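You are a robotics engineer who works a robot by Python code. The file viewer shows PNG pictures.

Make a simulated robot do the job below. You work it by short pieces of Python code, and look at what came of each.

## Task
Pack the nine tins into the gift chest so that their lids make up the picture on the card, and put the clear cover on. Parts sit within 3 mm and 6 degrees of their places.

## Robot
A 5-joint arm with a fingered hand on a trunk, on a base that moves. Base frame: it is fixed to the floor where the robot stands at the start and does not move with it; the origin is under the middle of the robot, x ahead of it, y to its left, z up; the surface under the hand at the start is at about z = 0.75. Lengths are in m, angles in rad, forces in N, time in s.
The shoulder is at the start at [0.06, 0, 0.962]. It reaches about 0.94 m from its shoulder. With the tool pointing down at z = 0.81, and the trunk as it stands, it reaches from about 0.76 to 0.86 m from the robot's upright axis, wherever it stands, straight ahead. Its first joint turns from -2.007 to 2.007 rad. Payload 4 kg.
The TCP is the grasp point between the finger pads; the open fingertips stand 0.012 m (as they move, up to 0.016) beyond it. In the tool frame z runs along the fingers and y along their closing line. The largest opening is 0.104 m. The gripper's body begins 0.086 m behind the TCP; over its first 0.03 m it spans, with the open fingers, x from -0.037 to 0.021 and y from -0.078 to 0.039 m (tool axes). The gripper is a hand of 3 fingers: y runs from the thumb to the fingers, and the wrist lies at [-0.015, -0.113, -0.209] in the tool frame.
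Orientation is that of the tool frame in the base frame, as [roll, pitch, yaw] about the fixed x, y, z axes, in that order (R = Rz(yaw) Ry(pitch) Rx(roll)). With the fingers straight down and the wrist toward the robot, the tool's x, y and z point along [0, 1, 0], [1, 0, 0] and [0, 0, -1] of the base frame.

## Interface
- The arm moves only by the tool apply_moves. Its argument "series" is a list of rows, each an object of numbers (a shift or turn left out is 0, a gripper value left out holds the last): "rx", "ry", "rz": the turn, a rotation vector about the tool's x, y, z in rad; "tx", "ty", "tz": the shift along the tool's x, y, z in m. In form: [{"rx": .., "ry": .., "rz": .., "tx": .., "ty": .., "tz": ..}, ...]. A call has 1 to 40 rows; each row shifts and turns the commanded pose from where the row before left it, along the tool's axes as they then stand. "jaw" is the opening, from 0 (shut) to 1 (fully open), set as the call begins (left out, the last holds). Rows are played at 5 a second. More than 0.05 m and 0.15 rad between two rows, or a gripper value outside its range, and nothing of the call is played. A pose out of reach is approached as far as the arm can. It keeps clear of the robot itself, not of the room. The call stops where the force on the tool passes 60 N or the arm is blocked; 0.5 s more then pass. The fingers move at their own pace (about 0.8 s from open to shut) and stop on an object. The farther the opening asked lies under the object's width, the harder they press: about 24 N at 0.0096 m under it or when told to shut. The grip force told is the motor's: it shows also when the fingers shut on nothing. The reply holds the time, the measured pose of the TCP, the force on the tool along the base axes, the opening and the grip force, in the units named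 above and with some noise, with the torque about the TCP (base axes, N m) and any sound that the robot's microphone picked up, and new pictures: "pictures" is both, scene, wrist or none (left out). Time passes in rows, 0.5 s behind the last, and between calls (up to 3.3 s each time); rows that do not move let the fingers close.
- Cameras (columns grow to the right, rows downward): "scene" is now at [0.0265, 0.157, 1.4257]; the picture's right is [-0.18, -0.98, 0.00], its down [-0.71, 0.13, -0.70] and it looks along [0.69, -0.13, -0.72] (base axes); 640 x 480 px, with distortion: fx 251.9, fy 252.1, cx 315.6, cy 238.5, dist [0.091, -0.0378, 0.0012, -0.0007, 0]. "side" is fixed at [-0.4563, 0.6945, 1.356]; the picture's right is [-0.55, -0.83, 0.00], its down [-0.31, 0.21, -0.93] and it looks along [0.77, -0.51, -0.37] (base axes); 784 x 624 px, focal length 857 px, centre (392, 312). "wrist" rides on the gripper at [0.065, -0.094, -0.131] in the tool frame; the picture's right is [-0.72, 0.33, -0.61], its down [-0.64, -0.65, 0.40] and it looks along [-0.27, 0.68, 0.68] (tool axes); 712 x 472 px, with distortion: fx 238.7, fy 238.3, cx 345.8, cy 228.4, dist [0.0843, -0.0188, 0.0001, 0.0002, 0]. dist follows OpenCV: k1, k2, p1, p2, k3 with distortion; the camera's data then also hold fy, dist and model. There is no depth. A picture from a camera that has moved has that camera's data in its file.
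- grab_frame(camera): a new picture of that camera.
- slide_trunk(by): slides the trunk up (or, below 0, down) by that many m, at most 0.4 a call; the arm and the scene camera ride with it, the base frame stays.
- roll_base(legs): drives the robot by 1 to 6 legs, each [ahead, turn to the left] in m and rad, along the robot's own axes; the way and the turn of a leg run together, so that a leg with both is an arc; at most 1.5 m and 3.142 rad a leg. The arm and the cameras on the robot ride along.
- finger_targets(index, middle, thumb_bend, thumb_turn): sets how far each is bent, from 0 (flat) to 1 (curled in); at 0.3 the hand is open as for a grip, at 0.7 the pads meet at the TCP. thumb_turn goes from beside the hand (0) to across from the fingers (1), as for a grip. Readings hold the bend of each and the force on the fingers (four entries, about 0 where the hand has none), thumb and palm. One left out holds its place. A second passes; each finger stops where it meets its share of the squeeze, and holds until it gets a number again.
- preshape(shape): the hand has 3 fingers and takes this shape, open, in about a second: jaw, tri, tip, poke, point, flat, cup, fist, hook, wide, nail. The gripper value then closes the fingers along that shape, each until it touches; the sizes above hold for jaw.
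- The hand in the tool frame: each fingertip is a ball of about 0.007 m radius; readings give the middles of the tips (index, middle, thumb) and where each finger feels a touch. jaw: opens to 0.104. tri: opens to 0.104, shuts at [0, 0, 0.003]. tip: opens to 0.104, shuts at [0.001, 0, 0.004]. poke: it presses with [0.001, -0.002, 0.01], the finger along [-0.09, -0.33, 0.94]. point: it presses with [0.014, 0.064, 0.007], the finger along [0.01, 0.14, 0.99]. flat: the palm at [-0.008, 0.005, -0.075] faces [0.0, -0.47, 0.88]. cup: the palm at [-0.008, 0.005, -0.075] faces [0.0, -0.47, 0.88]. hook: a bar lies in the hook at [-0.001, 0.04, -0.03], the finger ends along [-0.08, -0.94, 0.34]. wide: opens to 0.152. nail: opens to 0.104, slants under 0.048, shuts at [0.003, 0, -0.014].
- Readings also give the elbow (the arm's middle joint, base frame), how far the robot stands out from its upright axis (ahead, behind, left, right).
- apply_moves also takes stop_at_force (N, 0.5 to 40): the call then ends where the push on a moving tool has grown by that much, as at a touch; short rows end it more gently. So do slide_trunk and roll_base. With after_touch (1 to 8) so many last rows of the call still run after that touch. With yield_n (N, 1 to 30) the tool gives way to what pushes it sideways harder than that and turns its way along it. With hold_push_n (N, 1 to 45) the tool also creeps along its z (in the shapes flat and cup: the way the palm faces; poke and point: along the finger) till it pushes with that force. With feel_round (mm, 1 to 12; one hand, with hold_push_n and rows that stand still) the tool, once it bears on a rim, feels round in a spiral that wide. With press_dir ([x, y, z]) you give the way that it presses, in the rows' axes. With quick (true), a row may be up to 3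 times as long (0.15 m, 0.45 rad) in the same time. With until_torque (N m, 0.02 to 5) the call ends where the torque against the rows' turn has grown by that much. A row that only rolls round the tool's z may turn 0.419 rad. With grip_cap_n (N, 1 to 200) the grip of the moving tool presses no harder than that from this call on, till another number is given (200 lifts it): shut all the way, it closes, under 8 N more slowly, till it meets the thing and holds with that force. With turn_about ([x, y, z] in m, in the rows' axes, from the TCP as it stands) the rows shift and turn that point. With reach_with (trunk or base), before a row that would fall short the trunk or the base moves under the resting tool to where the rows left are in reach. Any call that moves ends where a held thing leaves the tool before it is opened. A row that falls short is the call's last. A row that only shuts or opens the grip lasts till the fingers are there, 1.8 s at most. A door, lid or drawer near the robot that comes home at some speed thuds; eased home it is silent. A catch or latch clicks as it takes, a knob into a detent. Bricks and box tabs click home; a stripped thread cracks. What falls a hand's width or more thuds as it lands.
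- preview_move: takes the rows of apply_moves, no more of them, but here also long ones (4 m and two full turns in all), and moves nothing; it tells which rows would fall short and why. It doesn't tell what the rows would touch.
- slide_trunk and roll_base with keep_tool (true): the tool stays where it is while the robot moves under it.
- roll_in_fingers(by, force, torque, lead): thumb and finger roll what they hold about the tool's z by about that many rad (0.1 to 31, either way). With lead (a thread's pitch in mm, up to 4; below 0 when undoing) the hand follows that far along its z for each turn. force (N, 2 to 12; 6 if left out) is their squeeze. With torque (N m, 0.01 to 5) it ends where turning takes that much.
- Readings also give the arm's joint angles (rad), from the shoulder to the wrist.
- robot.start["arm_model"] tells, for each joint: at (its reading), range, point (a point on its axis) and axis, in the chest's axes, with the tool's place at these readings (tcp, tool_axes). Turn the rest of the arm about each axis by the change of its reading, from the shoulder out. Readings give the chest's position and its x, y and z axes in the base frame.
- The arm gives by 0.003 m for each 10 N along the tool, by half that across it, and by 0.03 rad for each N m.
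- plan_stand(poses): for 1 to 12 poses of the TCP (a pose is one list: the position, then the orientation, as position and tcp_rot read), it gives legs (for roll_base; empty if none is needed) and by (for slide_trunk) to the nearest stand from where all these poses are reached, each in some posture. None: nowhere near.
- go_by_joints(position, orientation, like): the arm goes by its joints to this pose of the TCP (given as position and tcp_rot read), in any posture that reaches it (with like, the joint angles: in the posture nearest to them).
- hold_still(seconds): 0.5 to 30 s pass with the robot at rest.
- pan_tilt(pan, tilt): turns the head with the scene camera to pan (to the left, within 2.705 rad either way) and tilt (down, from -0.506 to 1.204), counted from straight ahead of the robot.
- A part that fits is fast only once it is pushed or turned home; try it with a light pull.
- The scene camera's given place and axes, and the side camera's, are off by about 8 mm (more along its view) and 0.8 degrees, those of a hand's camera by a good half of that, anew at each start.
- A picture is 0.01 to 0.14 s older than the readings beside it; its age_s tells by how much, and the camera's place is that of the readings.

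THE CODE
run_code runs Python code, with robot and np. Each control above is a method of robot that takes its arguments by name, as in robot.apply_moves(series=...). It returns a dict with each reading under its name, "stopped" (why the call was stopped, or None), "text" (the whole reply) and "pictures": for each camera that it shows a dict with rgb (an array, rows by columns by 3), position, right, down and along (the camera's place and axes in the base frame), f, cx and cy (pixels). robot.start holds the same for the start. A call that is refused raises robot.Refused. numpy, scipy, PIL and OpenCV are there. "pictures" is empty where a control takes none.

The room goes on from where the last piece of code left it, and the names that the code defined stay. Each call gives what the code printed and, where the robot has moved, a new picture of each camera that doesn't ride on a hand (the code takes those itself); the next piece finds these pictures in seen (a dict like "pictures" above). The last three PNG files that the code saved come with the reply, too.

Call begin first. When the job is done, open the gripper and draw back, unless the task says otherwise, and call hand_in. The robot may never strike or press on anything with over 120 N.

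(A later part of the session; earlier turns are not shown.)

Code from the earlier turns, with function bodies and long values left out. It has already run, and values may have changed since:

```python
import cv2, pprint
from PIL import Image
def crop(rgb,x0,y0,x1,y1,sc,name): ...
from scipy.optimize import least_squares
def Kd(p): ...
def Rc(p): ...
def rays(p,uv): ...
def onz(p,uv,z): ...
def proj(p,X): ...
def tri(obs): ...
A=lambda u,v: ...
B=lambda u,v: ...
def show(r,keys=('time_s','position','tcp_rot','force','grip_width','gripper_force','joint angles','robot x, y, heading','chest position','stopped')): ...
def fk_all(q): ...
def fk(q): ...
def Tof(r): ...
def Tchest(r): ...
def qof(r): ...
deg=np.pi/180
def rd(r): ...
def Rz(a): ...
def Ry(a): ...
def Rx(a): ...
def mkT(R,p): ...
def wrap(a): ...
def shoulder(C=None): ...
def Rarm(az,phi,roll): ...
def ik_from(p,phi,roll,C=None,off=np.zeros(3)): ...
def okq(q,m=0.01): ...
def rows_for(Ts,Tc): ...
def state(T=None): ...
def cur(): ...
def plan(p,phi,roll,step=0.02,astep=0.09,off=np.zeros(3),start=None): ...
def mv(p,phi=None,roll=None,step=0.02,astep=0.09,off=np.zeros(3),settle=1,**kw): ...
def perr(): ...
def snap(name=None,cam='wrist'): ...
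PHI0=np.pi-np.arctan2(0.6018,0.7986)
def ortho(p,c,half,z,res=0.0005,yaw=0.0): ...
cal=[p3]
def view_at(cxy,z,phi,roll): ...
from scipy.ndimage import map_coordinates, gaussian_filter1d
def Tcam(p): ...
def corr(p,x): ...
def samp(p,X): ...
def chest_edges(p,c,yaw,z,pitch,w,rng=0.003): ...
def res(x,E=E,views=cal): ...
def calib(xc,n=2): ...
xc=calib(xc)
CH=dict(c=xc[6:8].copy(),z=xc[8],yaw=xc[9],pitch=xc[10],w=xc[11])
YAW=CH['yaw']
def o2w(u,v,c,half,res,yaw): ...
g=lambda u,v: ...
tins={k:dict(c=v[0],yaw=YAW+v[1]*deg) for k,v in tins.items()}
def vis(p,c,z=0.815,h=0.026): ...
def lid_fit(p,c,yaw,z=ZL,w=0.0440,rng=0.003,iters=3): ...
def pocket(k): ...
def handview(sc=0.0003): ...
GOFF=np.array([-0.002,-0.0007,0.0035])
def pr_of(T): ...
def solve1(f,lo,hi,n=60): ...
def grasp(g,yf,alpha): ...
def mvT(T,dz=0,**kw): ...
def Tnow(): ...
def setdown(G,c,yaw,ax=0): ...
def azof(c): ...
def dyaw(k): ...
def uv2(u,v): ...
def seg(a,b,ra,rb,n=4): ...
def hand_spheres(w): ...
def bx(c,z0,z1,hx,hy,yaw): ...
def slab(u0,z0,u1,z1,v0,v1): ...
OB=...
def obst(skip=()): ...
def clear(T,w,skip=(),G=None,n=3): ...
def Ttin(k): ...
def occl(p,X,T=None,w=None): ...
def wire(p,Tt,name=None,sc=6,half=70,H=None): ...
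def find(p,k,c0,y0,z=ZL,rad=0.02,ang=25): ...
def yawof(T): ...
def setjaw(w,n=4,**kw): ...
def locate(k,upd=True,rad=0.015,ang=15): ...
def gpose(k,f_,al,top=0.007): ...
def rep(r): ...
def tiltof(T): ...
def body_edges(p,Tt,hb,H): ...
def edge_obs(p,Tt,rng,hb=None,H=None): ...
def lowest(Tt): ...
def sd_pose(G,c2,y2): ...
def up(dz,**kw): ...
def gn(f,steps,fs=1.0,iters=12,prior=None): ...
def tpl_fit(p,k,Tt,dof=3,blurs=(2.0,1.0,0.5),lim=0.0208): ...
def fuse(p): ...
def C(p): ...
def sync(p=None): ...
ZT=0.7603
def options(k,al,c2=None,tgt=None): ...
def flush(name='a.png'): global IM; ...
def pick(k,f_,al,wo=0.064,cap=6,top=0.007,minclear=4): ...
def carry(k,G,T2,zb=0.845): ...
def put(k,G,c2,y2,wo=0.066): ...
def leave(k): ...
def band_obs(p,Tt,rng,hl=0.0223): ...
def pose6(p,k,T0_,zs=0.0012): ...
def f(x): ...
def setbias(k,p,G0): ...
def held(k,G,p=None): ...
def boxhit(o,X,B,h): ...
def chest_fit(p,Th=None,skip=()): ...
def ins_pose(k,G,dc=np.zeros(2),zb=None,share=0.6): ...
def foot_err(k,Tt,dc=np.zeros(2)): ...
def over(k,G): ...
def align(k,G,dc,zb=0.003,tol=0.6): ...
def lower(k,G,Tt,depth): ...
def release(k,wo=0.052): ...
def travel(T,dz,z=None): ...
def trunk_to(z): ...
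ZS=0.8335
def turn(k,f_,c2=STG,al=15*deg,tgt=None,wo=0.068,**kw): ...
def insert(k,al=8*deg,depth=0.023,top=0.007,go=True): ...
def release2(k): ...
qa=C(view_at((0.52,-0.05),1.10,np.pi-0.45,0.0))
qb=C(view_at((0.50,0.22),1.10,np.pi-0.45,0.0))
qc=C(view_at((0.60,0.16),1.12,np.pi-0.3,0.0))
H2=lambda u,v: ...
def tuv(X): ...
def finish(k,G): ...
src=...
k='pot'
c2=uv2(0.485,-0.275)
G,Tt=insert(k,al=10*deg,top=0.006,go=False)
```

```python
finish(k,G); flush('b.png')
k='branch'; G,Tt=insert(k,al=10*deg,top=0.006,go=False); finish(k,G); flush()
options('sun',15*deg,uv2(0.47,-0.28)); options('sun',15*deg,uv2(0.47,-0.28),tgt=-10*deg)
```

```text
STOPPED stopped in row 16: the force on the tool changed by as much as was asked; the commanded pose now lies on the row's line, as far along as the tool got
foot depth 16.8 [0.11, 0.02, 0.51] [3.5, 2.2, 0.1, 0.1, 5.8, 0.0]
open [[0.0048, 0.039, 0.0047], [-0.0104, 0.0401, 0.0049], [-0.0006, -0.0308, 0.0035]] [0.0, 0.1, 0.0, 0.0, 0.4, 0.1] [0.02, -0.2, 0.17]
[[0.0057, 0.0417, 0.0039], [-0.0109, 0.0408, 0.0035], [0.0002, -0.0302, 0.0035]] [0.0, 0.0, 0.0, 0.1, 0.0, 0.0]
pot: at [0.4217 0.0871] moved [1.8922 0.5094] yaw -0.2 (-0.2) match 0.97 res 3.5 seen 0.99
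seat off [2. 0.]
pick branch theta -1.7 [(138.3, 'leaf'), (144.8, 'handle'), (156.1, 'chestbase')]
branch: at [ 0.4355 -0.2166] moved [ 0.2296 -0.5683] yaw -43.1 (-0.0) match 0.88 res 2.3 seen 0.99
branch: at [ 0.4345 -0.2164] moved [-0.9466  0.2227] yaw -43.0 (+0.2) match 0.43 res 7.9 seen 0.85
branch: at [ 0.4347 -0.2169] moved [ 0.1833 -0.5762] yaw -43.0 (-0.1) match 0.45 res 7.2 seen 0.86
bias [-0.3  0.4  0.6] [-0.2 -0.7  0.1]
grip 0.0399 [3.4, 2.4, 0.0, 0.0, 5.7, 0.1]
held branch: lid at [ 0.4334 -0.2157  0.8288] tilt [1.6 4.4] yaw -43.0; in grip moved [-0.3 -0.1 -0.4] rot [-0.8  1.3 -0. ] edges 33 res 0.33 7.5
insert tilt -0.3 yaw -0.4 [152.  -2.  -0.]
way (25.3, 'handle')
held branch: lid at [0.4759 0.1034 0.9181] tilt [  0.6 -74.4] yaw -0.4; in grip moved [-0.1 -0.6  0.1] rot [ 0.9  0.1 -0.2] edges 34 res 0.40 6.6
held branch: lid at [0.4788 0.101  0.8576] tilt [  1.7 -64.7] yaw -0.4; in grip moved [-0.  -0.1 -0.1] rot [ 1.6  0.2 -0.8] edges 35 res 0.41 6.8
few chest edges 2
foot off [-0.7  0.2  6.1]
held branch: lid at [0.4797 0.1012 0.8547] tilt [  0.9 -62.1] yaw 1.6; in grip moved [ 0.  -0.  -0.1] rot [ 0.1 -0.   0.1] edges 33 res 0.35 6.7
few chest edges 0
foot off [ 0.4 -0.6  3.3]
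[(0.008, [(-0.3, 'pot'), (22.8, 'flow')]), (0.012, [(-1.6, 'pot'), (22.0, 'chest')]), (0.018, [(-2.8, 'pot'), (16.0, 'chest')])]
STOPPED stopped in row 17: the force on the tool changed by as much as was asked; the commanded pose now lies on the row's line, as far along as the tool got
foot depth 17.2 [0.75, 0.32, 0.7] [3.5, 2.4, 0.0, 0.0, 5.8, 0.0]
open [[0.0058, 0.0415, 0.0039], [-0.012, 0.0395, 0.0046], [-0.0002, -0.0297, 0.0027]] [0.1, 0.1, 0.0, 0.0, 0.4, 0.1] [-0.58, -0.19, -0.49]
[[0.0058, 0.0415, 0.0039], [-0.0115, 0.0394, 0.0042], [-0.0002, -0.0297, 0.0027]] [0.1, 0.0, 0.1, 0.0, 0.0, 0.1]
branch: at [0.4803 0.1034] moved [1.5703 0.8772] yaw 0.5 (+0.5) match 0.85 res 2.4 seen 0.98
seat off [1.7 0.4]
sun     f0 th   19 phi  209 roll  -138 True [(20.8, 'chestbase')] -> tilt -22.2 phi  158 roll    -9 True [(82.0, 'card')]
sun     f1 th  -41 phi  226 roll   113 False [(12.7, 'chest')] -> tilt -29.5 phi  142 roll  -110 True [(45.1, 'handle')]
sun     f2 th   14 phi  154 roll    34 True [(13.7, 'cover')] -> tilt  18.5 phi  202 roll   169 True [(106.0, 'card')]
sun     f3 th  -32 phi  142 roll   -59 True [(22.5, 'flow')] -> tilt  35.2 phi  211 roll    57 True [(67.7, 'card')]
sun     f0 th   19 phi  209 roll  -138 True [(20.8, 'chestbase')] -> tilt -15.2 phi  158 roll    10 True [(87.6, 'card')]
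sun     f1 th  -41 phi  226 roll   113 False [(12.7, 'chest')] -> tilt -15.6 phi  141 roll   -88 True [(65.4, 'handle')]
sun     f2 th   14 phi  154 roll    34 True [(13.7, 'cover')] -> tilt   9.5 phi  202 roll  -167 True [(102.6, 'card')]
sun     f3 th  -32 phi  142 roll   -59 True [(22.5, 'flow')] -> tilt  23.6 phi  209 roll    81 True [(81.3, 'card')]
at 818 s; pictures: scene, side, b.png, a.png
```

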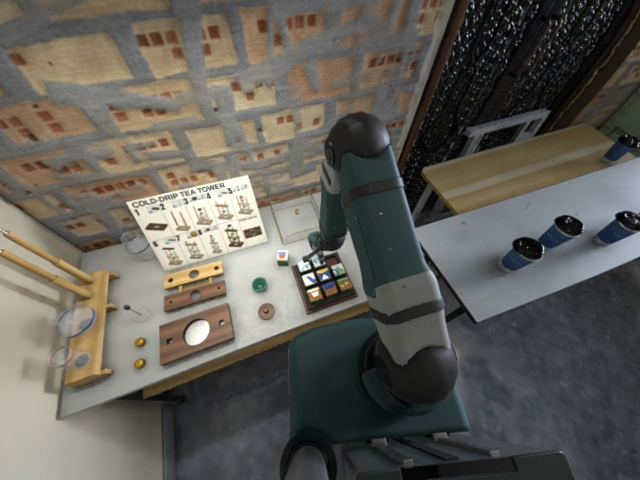

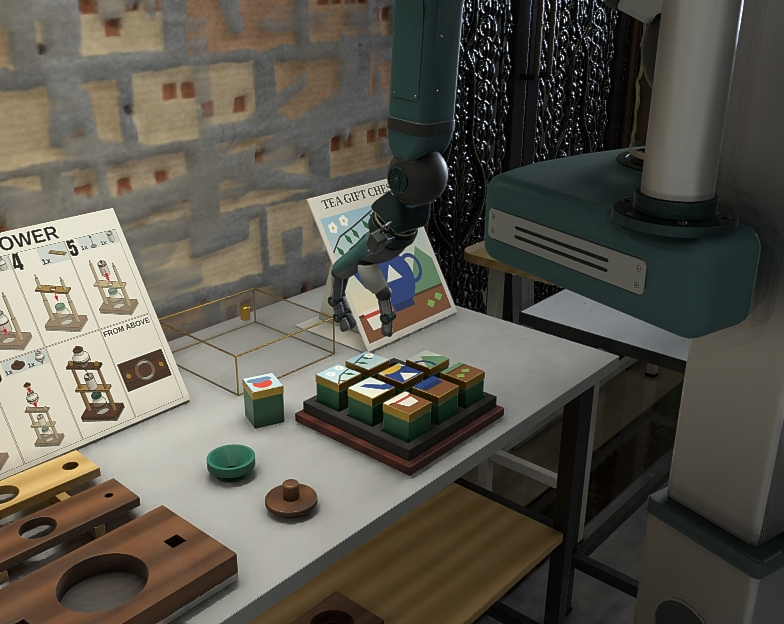

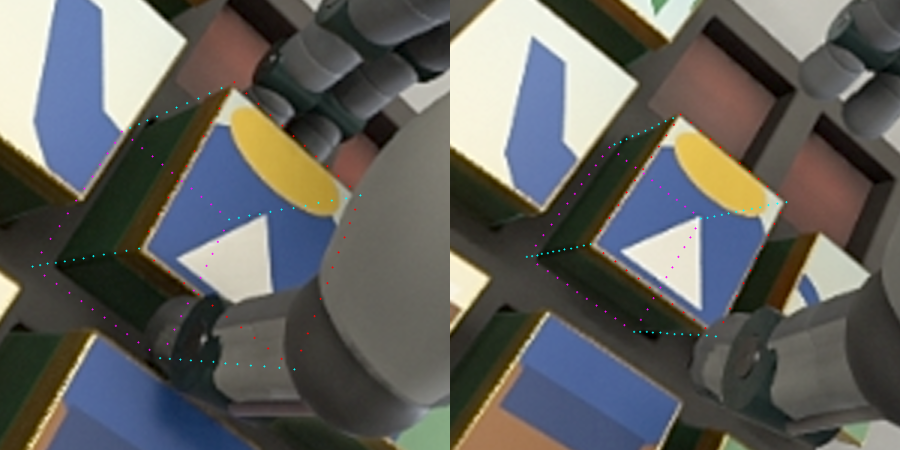

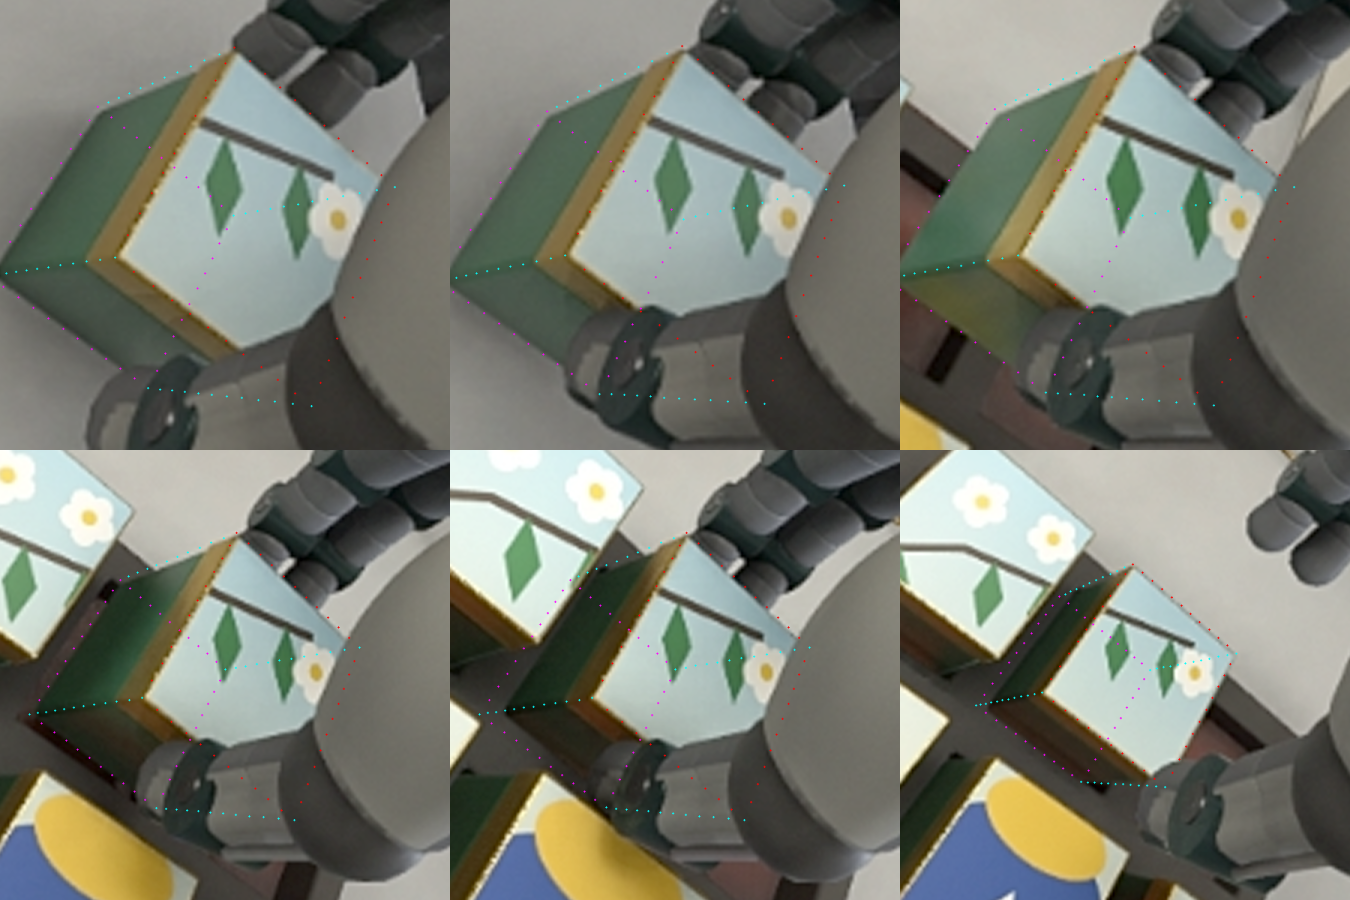

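```python
k='sun'; c2=uv2(0.47,-0.28)
turn(k,2,c2=c2,tgt=dyaw(k)+1.0*deg,wo=0.07); flush()
```

```text
pick sun theta 14.2 [(13.7, 'cover'), (39.5, 'chest'), (39.5, 'chestbase')]
sun: at [0.5263 0.2452] moved [ 1.1555 -0.8801] yaw 158.1 (+0.1) match 0.86 res 2.3 seen 0.93
sun: at [0.5262 0.2455] moved [-0.1797  0.29  ] yaw 158.3 (+0.1) match 0.69 res 7.6 seen 0.91
sun: at [0.5261 0.2455] moved [-0.0222  0.0032] yaw 158.3 (-0.0) match 0.70 res 7.6 seen 0.91
bias [-0.  -0.  -0.1] [ 1.1  0.1 -0. ]
grip 0.0426 [3.2, 2.0, 0.0, 0.0, 5.3, 0.0]
held sun: lid at [0.5274 0.2457 0.8272] tilt [  1.9 -46.7] yaw 158.4; in grip moved [0.1 0.3 0.1] rot [-1.2 -1.5  0.1] edges 19 res 0.21 7.0
tilt 17.853052541789925 [(30.6, 'table'), (106.1, 'card'), (117.3, 'chestbase')]
way (20.7, 'branch')
held sun: lid at [ 0.5233 -0.1659  0.9138] tilt [ 17.5 -99.8] yaw -22.3; in grip moved [-0.2  0.1  0. ] rot [-0.4 -0.6  0. ] edges 20 res 0.18 5.1
put tilt 17.7 [204. 167.  -0.] [(106.0, 'card'), (117.3, 'chestbase'), (129.3, 'chest')]
STOPPED stopped in row 9: the force on the tool changed by as much as was asked; the commanded pose now lies on the row's line, as far along as the tool got
touch at -0.0008155635875968237 True
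sun: at [ 0.5287 -0.1462] moved [2.1041 2.0963] yaw -22.4 (-0.1) match 0.55 res 5.8 seen 0.53
[(10.4, 'sun'), (29.4, 'table'), (108.2, 'card')]
sun: at [ 0.5291 -0.145 ] moved [0.3577 1.1563] yaw -22.6 (-0.2) match 0.90 res 2.3 seen 0.97
yaw error 0.3
at 853 s; pictures: scene, side, a.png
```

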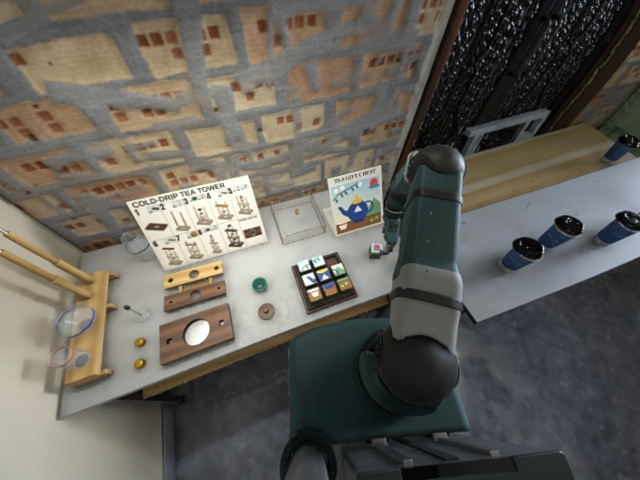

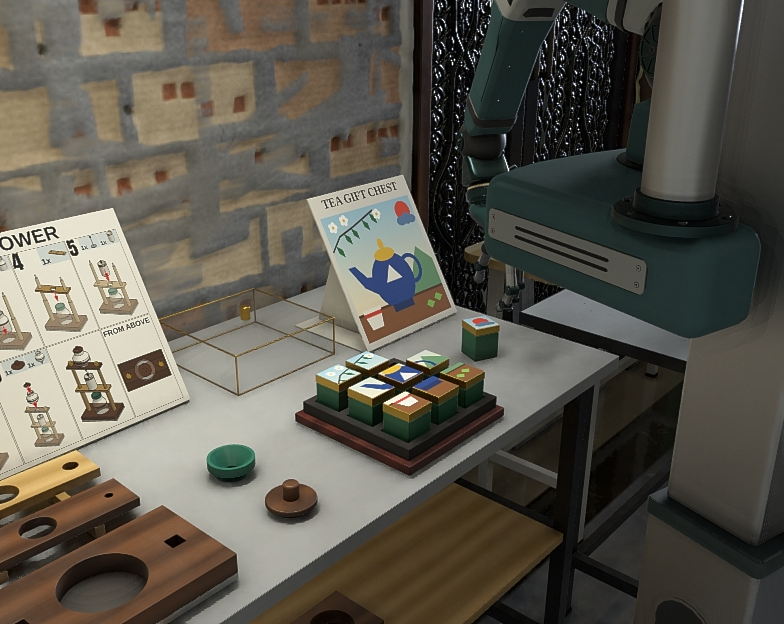

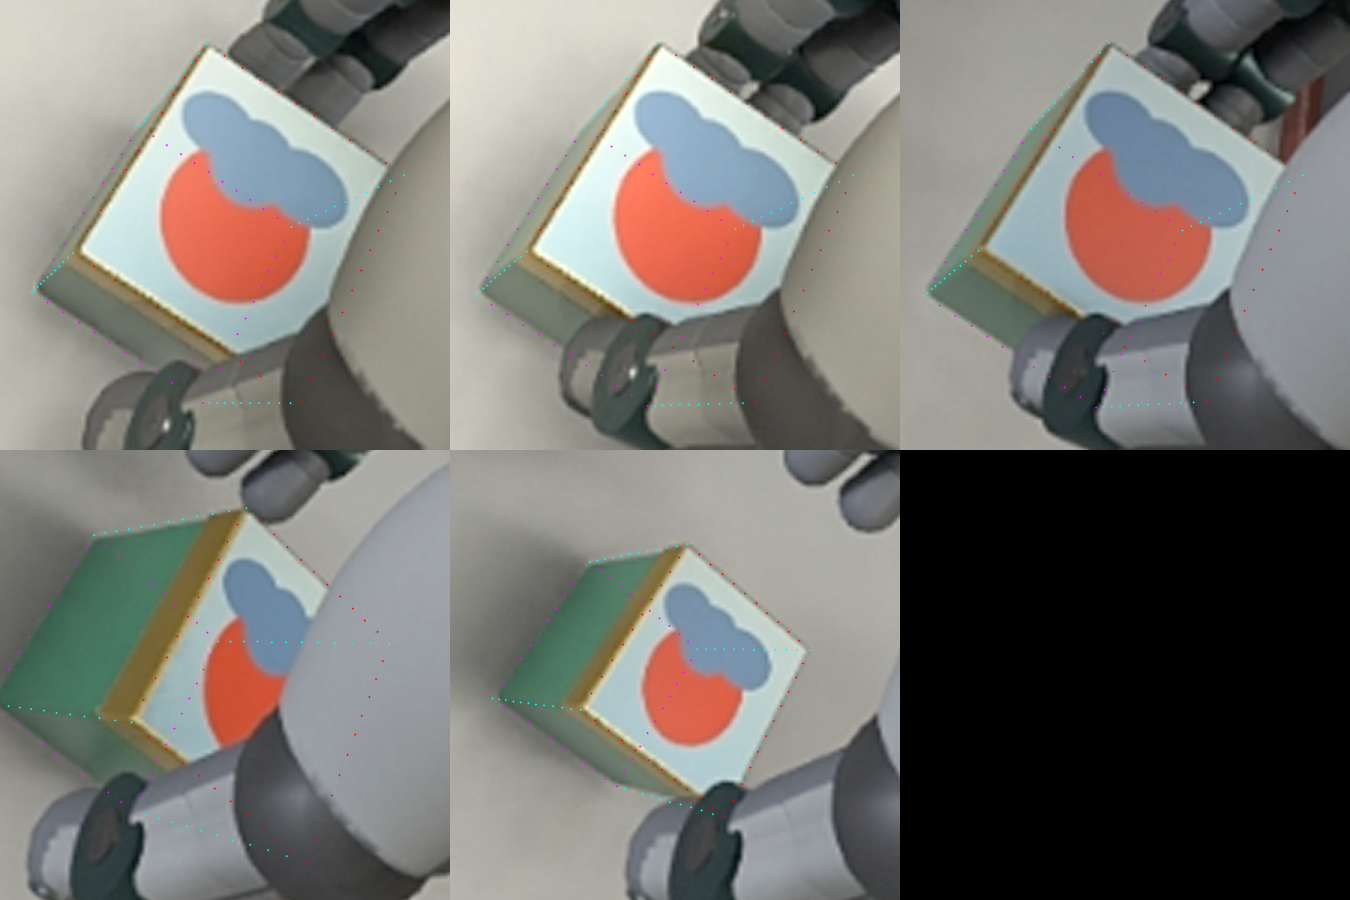

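```python
G,Tt=insert(k,al=10*deg,top=0.006,go=False); finish(k,G); flush()
mv([0.47,0.03,0.93],np.pi-0.2,0)
V=[C(view_at(c_,z_,ph_,0)) for c_,z_,ph_ in (((0.42,0.087),1.08,np.pi-0.1),((0.46,0.0),1.08,np.pi-0.1),((0.39,0.13),1.09,np.pi-0.1))]
for k_ in tins:
    o=[]
    for q in V:
        if vis(q,pocket(k_),ZS):
            Tt,e,fr=tpl_fit(q,k_,mkT(Rz(YAW),[*pocket(k_),ZS])); o.append((q,Tt))
    X=tri([(q,proj(q,T_[:3,3])[0]) for q,T_ in o]) if len(o)>1 else None
    print(k_,[(np.round((T_[:2,3]-pocket(k_))@Rz(YAW)[:2,:2]*1000,1).tolist(),round(float(wrap(yawof(T_)-YAW)/deg),1)) for q,T_ in o],X[2] if X is not None else None)
Image.fromarray(ortho(V[0],CH['c'],0.125,ZS,res=0.0003,yaw=YAW)).save('b.png')
```

```text
pick sun theta -5.3 [(86.8, 'card'), (108.1, 'handle'), (116.6, 'leaf')]
sun: at [ 0.5292 -0.1457] moved [ 0.1003 -0.729 ] yaw -22.6 (-0.0) match 0.95 res 2.6 seen 1.00
sun: at [ 0.5297 -0.1465] moved [ 0.5236 -0.7423] yaw -21.2 (+1.4) match 0.65 res 7.5 seen 0.88
bias [-0.3  0.5  0.7] [-0.4 -0.7  0.7]
grip 0.0405 [3.2, 2.0, 0.0, 0.0, 5.0, 0.0]
held sun: lid at [ 0.531  -0.146   0.8286] tilt [  1.4 -15.9] yaw -21.0; in grip moved [ 0.2 -0.1 -0.2] rot [0.2 1.4 0.1] edges 36 res 0.37 6.2
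insert tilt 0.5 yaw 0.7 [151. -10.  -0.]
way (29.5, 'handle')
held sun: lid at [0.4939 0.0441 0.9164] tilt [  0.5 -68.4] yaw -0.1; in grip moved [-0.1  0.2  0.1] rot [-0.   0.  -0.7] edges 36 res 0.32 5.4
held sun: lid at [0.496  0.0437 0.8582] tilt [  0.3 179.3] yaw -0.6; in grip moved [-0.5  0.   0.1] rot [-0.3 -0.2 -1.2] edges 36 res 0.26 5.4
few chest edges 5
foot off [ 1.7 -0.3  6.8]
held sun: lid at [0.4943 0.0437 0.8556] tilt [   0.2 -147.8] yaw 0.8; in grip moved [ 0.2 -0.6  0. ] rot [ 0.3 -0.   1. ] edges 35 res 0.25 5.5
few chest edges 1
foot off [-0.2  0.4  4.2]
[(0.008, [(0.4, 'handle'), (24.7, 'branch')]), (0.012, [(-1.0, 'handle'), (22.0, 'chest')]), (0.018, [(-2.2, 'handle'), (16.0, 'chest')])]
STOPPED stopped in row 17: the force on the tool changed by as much as was asked; the commanded pose now lies on the row's line, as far along as the tool got
foot depth 16.5 [-0.21, 0.4, 0.19] [3.6, 2.3, 0.1, 0.0, 6.0, 0.0]
open [[0.0051, 0.0401, 0.0042], [-0.0111, 0.0402, 0.0041], [0.0002, -0.0292, 0.003]] [0.1, 0.1, 0.1, 0.0, 0.5, 0.1] [-0.32, -0.25, -0.23]
[[0.0055, 0.0418, 0.0041], [-0.0105, 0.0413, 0.0041], [0.0002, -0.0292, 0.003]] [0.0, 0.1, 0.1, 0.0, 0.0, 0.1]
sun: at [0.4967 0.0428] moved [ 2.0783 -0.7426] yaw 0.1 (+0.1) match 0.95 res 2.8 seen 1.00
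seat off [ 1.8 -1.3]
foot [([0.1, -0.4], 0.5), ([-0.8, 0.4], 0.7), ([-0.4, -1.2], 0.5)] 0.8361184624152316
spout [([1.0, -0.3], -0.6), ([0.0, -1.4], -0.3)] 0.8371258332805587
branch [([2.0, 1.1], 0.3), ([1.1, 2.2], 0.4)] 0.8365559072839842
flow [([1.8, -0.5], 0.2), ([0.6, -1.5], 0.3)] 0.8363367820428053
cup [([-1.2, -0.1], -0.1), ([-1.8, -1.4], 0.1)] 0.8378011259744225
handle [([0.2, 1.1], 0.4), ([-0.8, 2.1], 0.4)] 0.8363382224459881
pot [([0.7, 0.4], 0.1), ([-0.3, 1.4], 0.2), ([-0.1, -0.5], 0.3)] 0.8365947779104804
sun [([1.1, -0.3], -0.1)] None
leaf [([-0.2, 0.5], -0.6), ([-1.0, 1.5], -0.5)] 0.8363025998140833
at 901 s; pictures: scene, side, a.png, b.png
```

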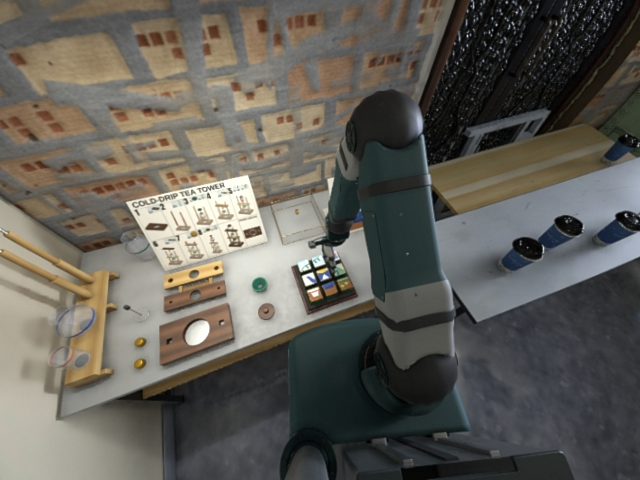

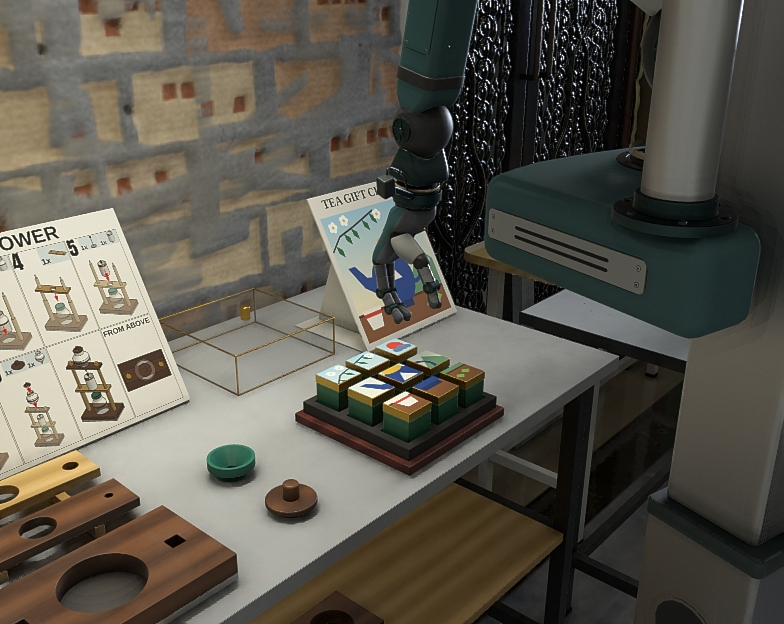

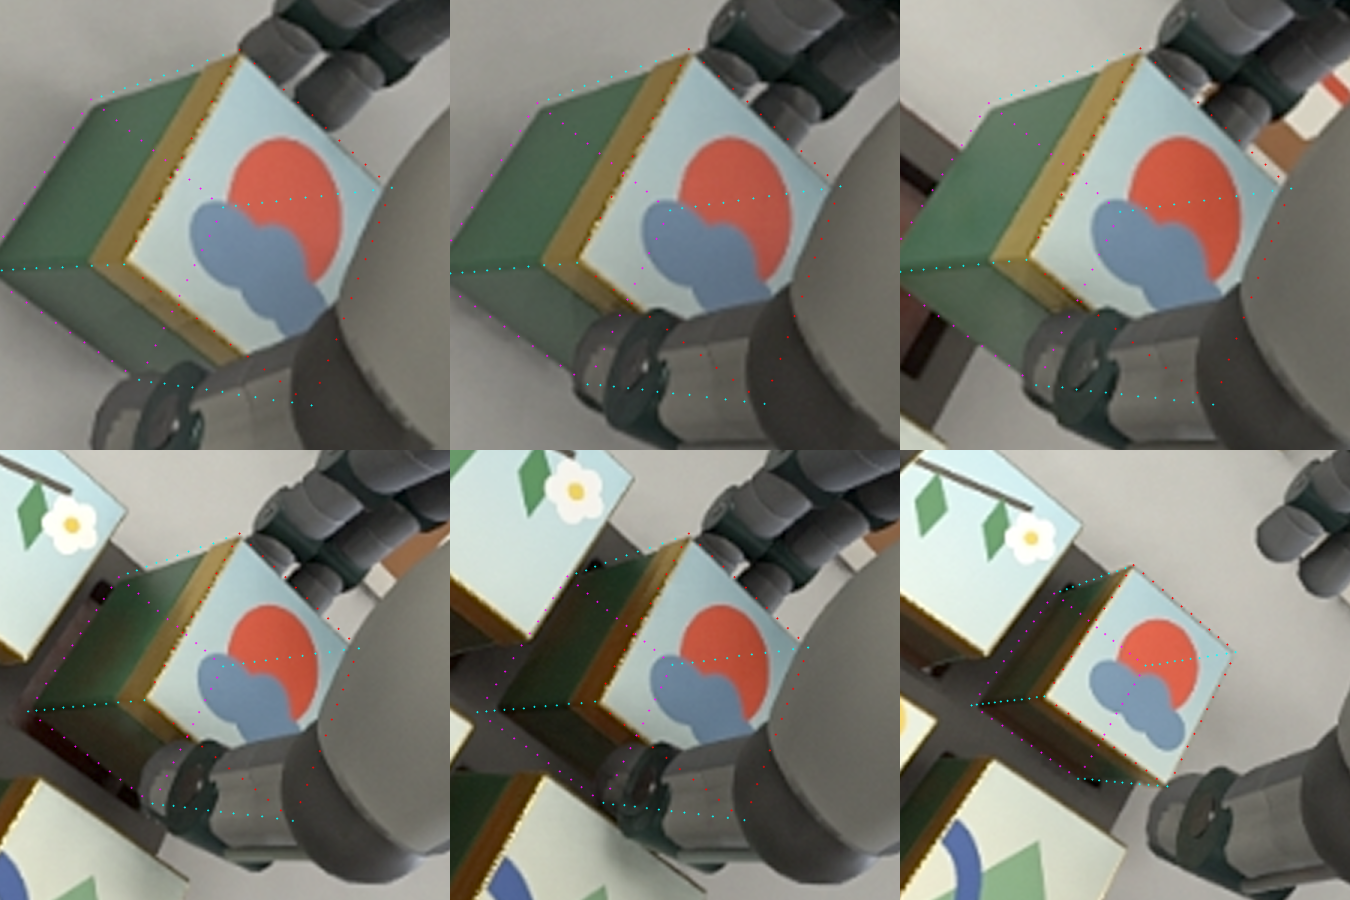

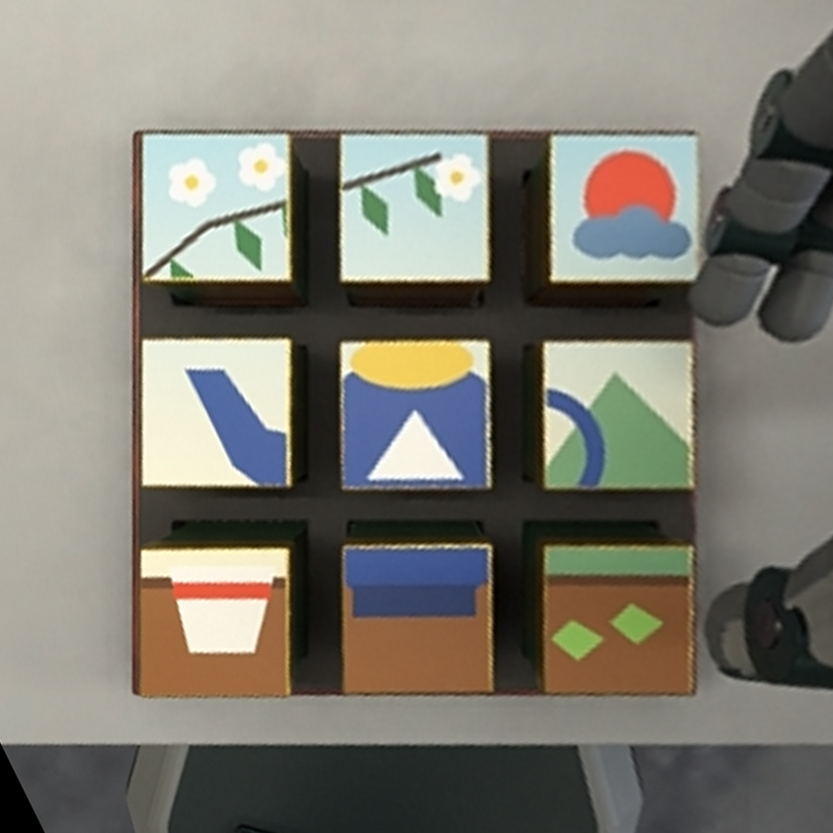

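```python
lib=r'''
def cover_lines(hw,H):
    Cn=[(1,1),(1,-1),(-1,-1),(-1,1)]; E=[]
    for i in range(4):
        a,b=np.array(Cn[i]),np.array(Cn[(i+1)%4])
        E+=[(np.r_[a,0],np.r_[b,0]),(np.r_[a,1],np.r_[b,1]),(np.r_[a,0],np.r_[a,1])]
    return E
def cover_obs(p,Tc_,hw,H,rng,hide=()):
    "cover frame: origin at the middle of the lower rim"
    im=p['rgb'].astype(np.float32); ts=np.arange(-rng-2,rng+2.01,0.25); out=[]; E=cover_lines(hw,H); sc_=np.array([hw,hw,H])
    W=lambda U:(U*sc_)@Tc_[:3,:3].T+Tc_[:3,3]
    dense=[proj(p,W(np.linspace(a,b,200))) for a,b in E]
    for i,(a,b) in enumerate(E):
        n_=5 if a[2]!=b[2] else 17
        U=np.linspace(a,b,n_+2)[1:-1]; X=W(U); cc=(X-p['position'])@Rc(p); uv=proj(p,X); t=proj(p,W(U+0.002*(b-a)))-uv; t/=np.linalg.norm(t,axis=1)[:,None]; n=np.c_[-t[:,1],t[:,0]]
        hid=occl(p,X)|(cc[:,2]<0.02)|(np.hypot(cc[:,0],cc[:,1])>1.9*cc[:,2]); oth=np.vstack([d for j,d in enumerate(dense) if j!=i])
        for B_,h in hide: hid|=boxhit(p['position'],X,B_,h)
        for j in range(len(U)):
            if hid[j] or not(10<uv[j,0]<701 and 10<uv[j,1]<461) or np.linalg.norm(oth-uv[j],axis=1).min()<rng+4: continue
            P_=uv[j]+ts[None,:,None]*n[j]+np.arange(-3,3.1)[:,None,None]*t[j]
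            v=np.stack([map_coordinates(im[...,c],[P_[...,1],P_[...,0]],order=1) for c in range(3)],-1).mean(0)
            g=gaussian_filter1d(((v[:,0]+v[:,1])/2-v[:,2])/(v.mean(1)+20),2); m=np.argmax(g); base=max(g[:m+1].min(),g[m:].min())
            if g[m]-base>0.08 and 4<m<len(ts)-5:
                hf=(g[m]+base)/2; lo=m; hi=m
                while lo>0 and g[lo]>hf: lo-=1
                while hi<len(g)-1 and g[hi]>hf: hi+=1
                w_=np.maximum(g[lo:hi+1]-hf,0); out.append((U[j],uv[j]+(ts[lo:hi+1]@w_/w_.sum())*n[j],n[j],(hi-lo)*0.25*cc[j,2]/p['f'],i))
    return out
def cres(p,Tc_,hw,H,ob):
    return ((proj(p,(np.array([o[0] for o in ob])*[hw,hw,H])@Tc_[:3,:3].T+Tc_[:3,3])-[o[1] for o in ob])*[o[2] for o in ob]).sum(1)
def cwire(p,Tc_,hw,H,name=None,sc=2):
    im=cv2.resize(p['rgb'],None,fx=sc,fy=sc,interpolation=cv2.INTER_CUBIC)
    for a,b in cover_lines(hw,H):
        for uv in proj(p,(np.linspace(a,b,20)*[hw,hw,H])@Tc_[:3,:3].T+Tc_[:3,3]):
            if abs(uv).max()<3000: cv2.circle(im,(int(round((uv[0]+.5)*sc-.5)),int(round((uv[1]+.5)*sc-.5))),1,(255,0,0),-1)
    if name: Image.fromarray(im).save(name)
    return im
'''
exec(lib); open('lib18.py','w').write(lib)
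ZS=0.835
for t in tins.values(): t['z']=ZS
mv([0.55,0.1,0.95],np.pi-0.3,0)
CV=[qa,qb,qc]
for u,v,z,ph in ((0.66,0.03,1.06,np.pi-0.4),(0.68,-0.03,1.10,np.pi-0.35),(0.64,0.04,1.03,PHI0)):
    c_=uv2(u,v); T_=ik_from([*c_,z],ph,0,off=np.array([0.065,-0.094,-0.131]))[1]; print(T_[:3,3],clear(T_,0.06))
    assert clear(T_,0.06)[0][0]>15
    CV.append(C(view_at(c_,z,ph,0)))
x=np.r_[uv2(0.7525,-0.0215),0.761,YAW-0.8*deg,0.100,0.063]
TX=lambda x:mkT(Rz(x[3]),x[:3])
for rng in (5,3,2):
    O=[cover_obs(q,TX(x),x[4],x[5],rng) for q in CV]
    so=least_squares(lambda x:np.concatenate([cres(q,TX(x),x[4],x[5],o) for q,o in zip(CV,O) if o]),x,loss='soft_l1',f_scale=0.4,x_scale=[1e-3]*3+[1e-2,1e-3,1e-3]); x=so.x
    print([len(o) for o in O],tuv(x[:3]),(x[3]-YAW)/deg,x[4:],np.median(abs(so.fun)))
print('line width',np.median([a[3] for o in O for a in o]))
XV=x.copy(); cwire(CV[-1],TX(x),x[4],x[5],'a.png')
Image.fromarray(np.hstack([ortho(q,x[:2],0.025,0.846,res=0.000125,yaw=YAW) for q in (CV[2],CV[3],CV[4])])).save('b.png')
```

```text
[0.7009 0.149  0.9101] [(40.2, 'knob'), (64.1, 'cover'), (71.4, 'card')]
[0.7231 0.0889 0.9473] [(24.0, 'card'), (99.6, 'cover'), (101.1, 'knob')]
[0.7136 0.1621 0.899 ] [(38.1, 'knob'), (61.8, 'cover'), (82.1, 'card')]
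[45, 49, 83, 70, 102, 75] [ 0.7524 -0.0202  0.7627] -0.6081561466505567 [0.0998 0.0635] 0.23066340965013402
[49, 50, 88, 74, 128, 76] [ 0.7525 -0.0201  0.7626] -0.6079277903468339 [0.0998 0.0635] 0.21362065637482586
[54, 49, 92, 75, 131, 79] [ 0.7525 -0.0201  0.7625] -0.6126288302065317 [0.0998 0.0636] 0.2121204895241945
line width 0.0044268192122934365
at 910 s; pictures: scene, side, a.png, b.png
```

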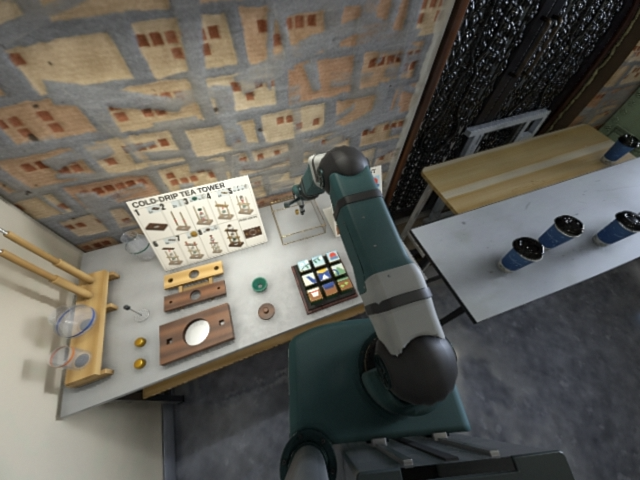

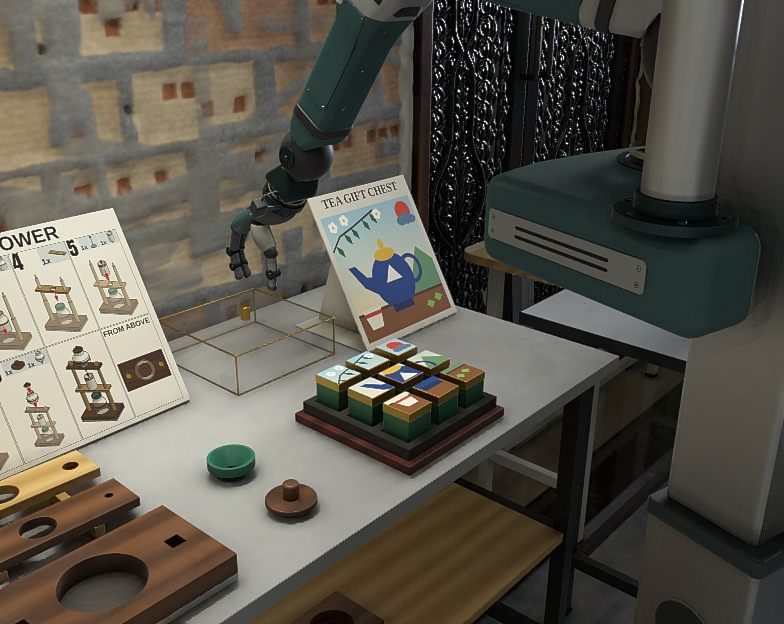

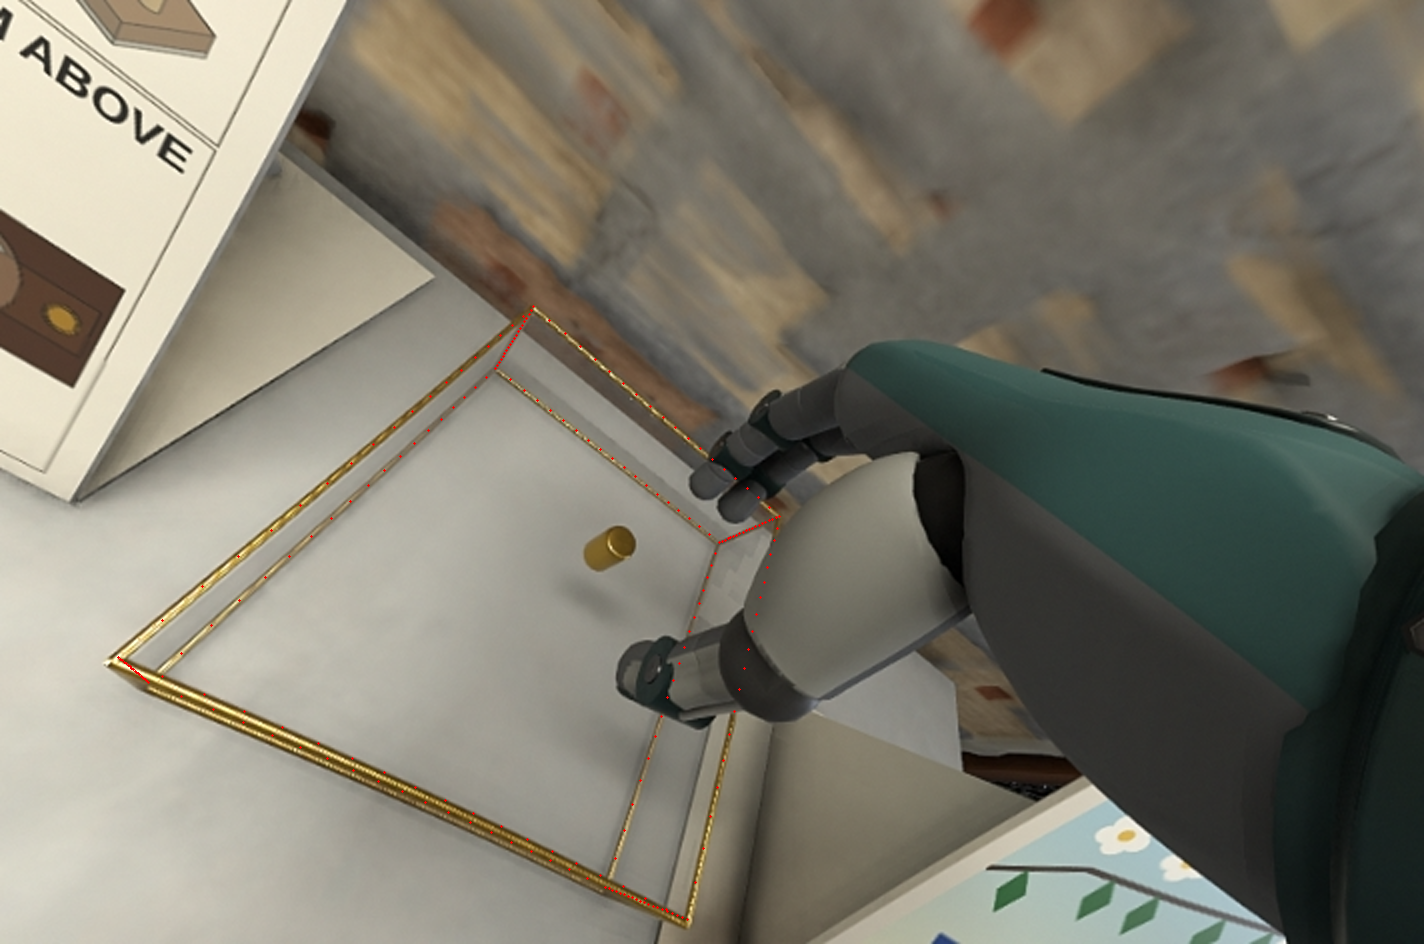

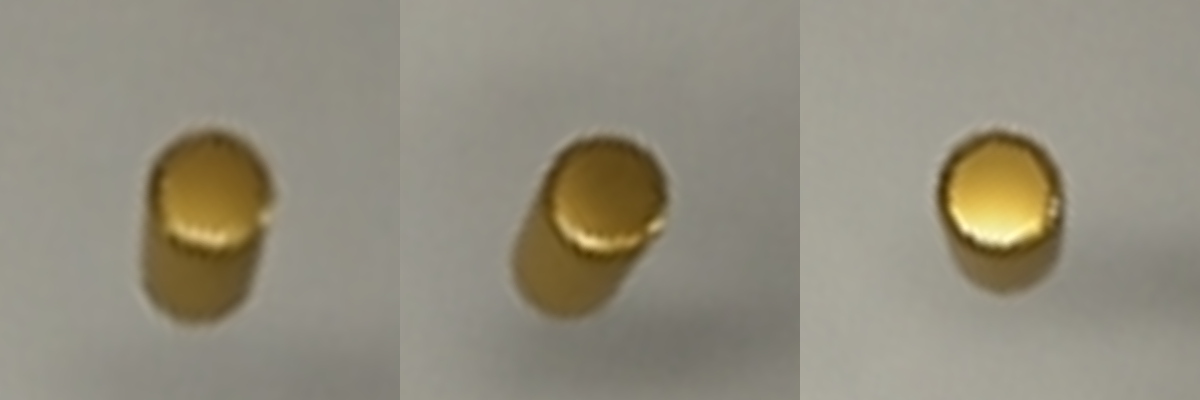

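```python
lib=r'''
def rim_obs(p,c,yaw,ho,rng=0.003,hide=(),z=None):
    z=CH['z'] if z is None else z; out=[]; R=Rz(yaw)[:2,:2]; ts=np.arange(-rng-0.001,rng+0.001,0.0001); o=(p['position'][:2]-c)@R
    for ax in (0,1):
      for sg in (-1,1):
        n=np.zeros(2); n[ax]=sg; t=np.zeros(2); t[1-ax]=1
        for al in np.linspace(-0.085,0.085,13):
            ss=np.linspace(-0.005,0.005,11); base=n*ho+t*al; L=base+ss[:,None,None]*t+ts[None,:,None]*n
            X=np.concatenate([L@R.T+c,np.full(L.shape[:2]+(1,),z)],-1); Xe=X[[0,0,5,5,-1,-1],[0,-1,0,-1,0,-1]]; v,ok,uv=samp(p,X.reshape(-1,3))
            if not ok.all() or ((Xe-p['position'])@p['along']).min()<0.02 or occl(p,Xe).any() or any(boxhit(p['position'],Xe,B_,h).any() for B_,h in hide): continue
            v=v.reshape(len(ss),len(ts),3).mean(0); g0=v[:8].mean(0); d=np.linalg.norm(v-g0,axis=1); k_=np.argmax(d>12)
            if d.max()<16 or k_<8: continue
            hi=d[k_:k_+14].max(); k_=np.argmax(d>hi/2); tt=ts[k_-1]+(hi/2-d[k_-1])/(d[k_]-d[k_-1])*0.0001
            out.append((ax,sg,(base+tt*n)@R.T+c,o[ax]*sg>ho))
    return out
'''
exec(lib); open('lib19.py','w').write(lib)
vals={}
for i,p_c in enumerate(cal):
    q=corr(corr(p_c,xc[:6]),xc[13+6*i:19+6*i])
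    for ax,sg,X,face in rim_obs(q,CH['c'],YAW,0.0973): vals.setdefault((ax,sg,bool(face)),[]).append(((X-CH['c'])@Rz(YAW)[:2,:2])[ax]*1000)
for k_,v in sorted(vals.items()): print(k_,len(v),np.round(np.percentile(v,[25,50,75]),2))
KN=XV[:2].copy(); OB['cover']=bx(KN,ZT,0.8276,0.1015,0.1015,XV[3]); OB['knob']=bx(KN,0.82,0.848,0.006,0.006,YAW)
GOFF0=GOFF.copy(); GOFF=np.array([-0.002,0.0009,0.0035])
def kpose(al=0.0):
    return grasp([*KN,0.839],azof(KN),al)[0]
T=kpose(); print(np.array(pr_of(T))/deg,ik_from(T[:3,3],*pr_of(T)[:2])[0],clear(T,0.04,n=4))
setjaw(0.04); mvT(T,dz=0.035)
def cover_fit3(p,x0):
    x=np.array(x0)
    for rng in (4,2):
        o=cover_obs(p,TX(x),x[4],x[5],rng)
        so=least_squares(lambda y:cres(p,TX(np.r_[y[:2],x[2],y[2]]),x[4],x[5],o),x[[0,1,3]],loss='soft_l1',f_scale=0.4,x_scale=[1e-3,1e-3,1e-2]); x[[0,1,3]]=so.x
    print('cover',tuv(x[:3]),round((x[3]-YAW)/deg,2),len(o),round(np.median(abs(so.fun)),2)); return x
p=C(snap()); sync(p); x=cover_fit3(p,XV); KN=x[:2].copy(); T=kpose()
r=mvT(T,step=0.004,stop_at_force=3); rep(r)
p=C(snap()); sync(p); x=cover_fit3(p,XV); KN=x[:2].copy(); print(np.linalg.inv(Tof(p['r']))@np.r_[KN,0.839,1])
crop(cwire(p,TX(x),x[4],x[5],sc=2),300,200,1100,900,1.3,'a.png')
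crop(robot.grab_frame(camera='side')['pictures']['side']['rgb'],190,250,310,350,8,'b.png')
```

```text
(0, -1, False) 147 [-96.87 -96.21 -95.87]
(0, -1, True) 11 [-96.27 -96.18 -96.12]
(0, 1, False) 188 [96.21 96.43 96.62]
(0, 1, True) 13 [95.93 96.01 96.05]
(1, -1, False) 139 [-97.41 -96.35 -95.96]
(1, -1, True) 26 [-96.18 -96.12 -96.04]
(1, 1, False) 146 [96.13 96.5  96.7 ]
(1, 1, True) 24 [95.78 95.98 96.1 ]
[142.9931  -1.2638   0.    ] [-0.2388  1.3771  1.1312 -0.0127 -0.0221] [(3.6, 'cover'), (12.5, 'knob'), (71.2, 'table'), (83.7, 'card')]
cover [ 0.7524 -0.0198  0.7625] -0.56 83 0.17
{'time_s': 915.5, 'position': [0.7289, 0.1791, 0.8438], 'force': [0.2, 0.3, 0.0], 'grip_width': 0.0404, 'gripper_force': 0.0, 'finger forces': [0.1, 0.1, 0.0, 0.1, 0.0, 0.0], 'fingertips': [[0.0058, 0.0271, 0.0045], [-0.011, 0.0275, 0.0045], [-0.0006, -0.0274, 0.0029]], 'stopped': None}
cover [ 0.7529 -0.02    0.7625] -0.52 75 0.16
[-0.0028  0.0023  0.005   1.    ]
at 916 s; pictures: scene, side, a.png, b.png
```

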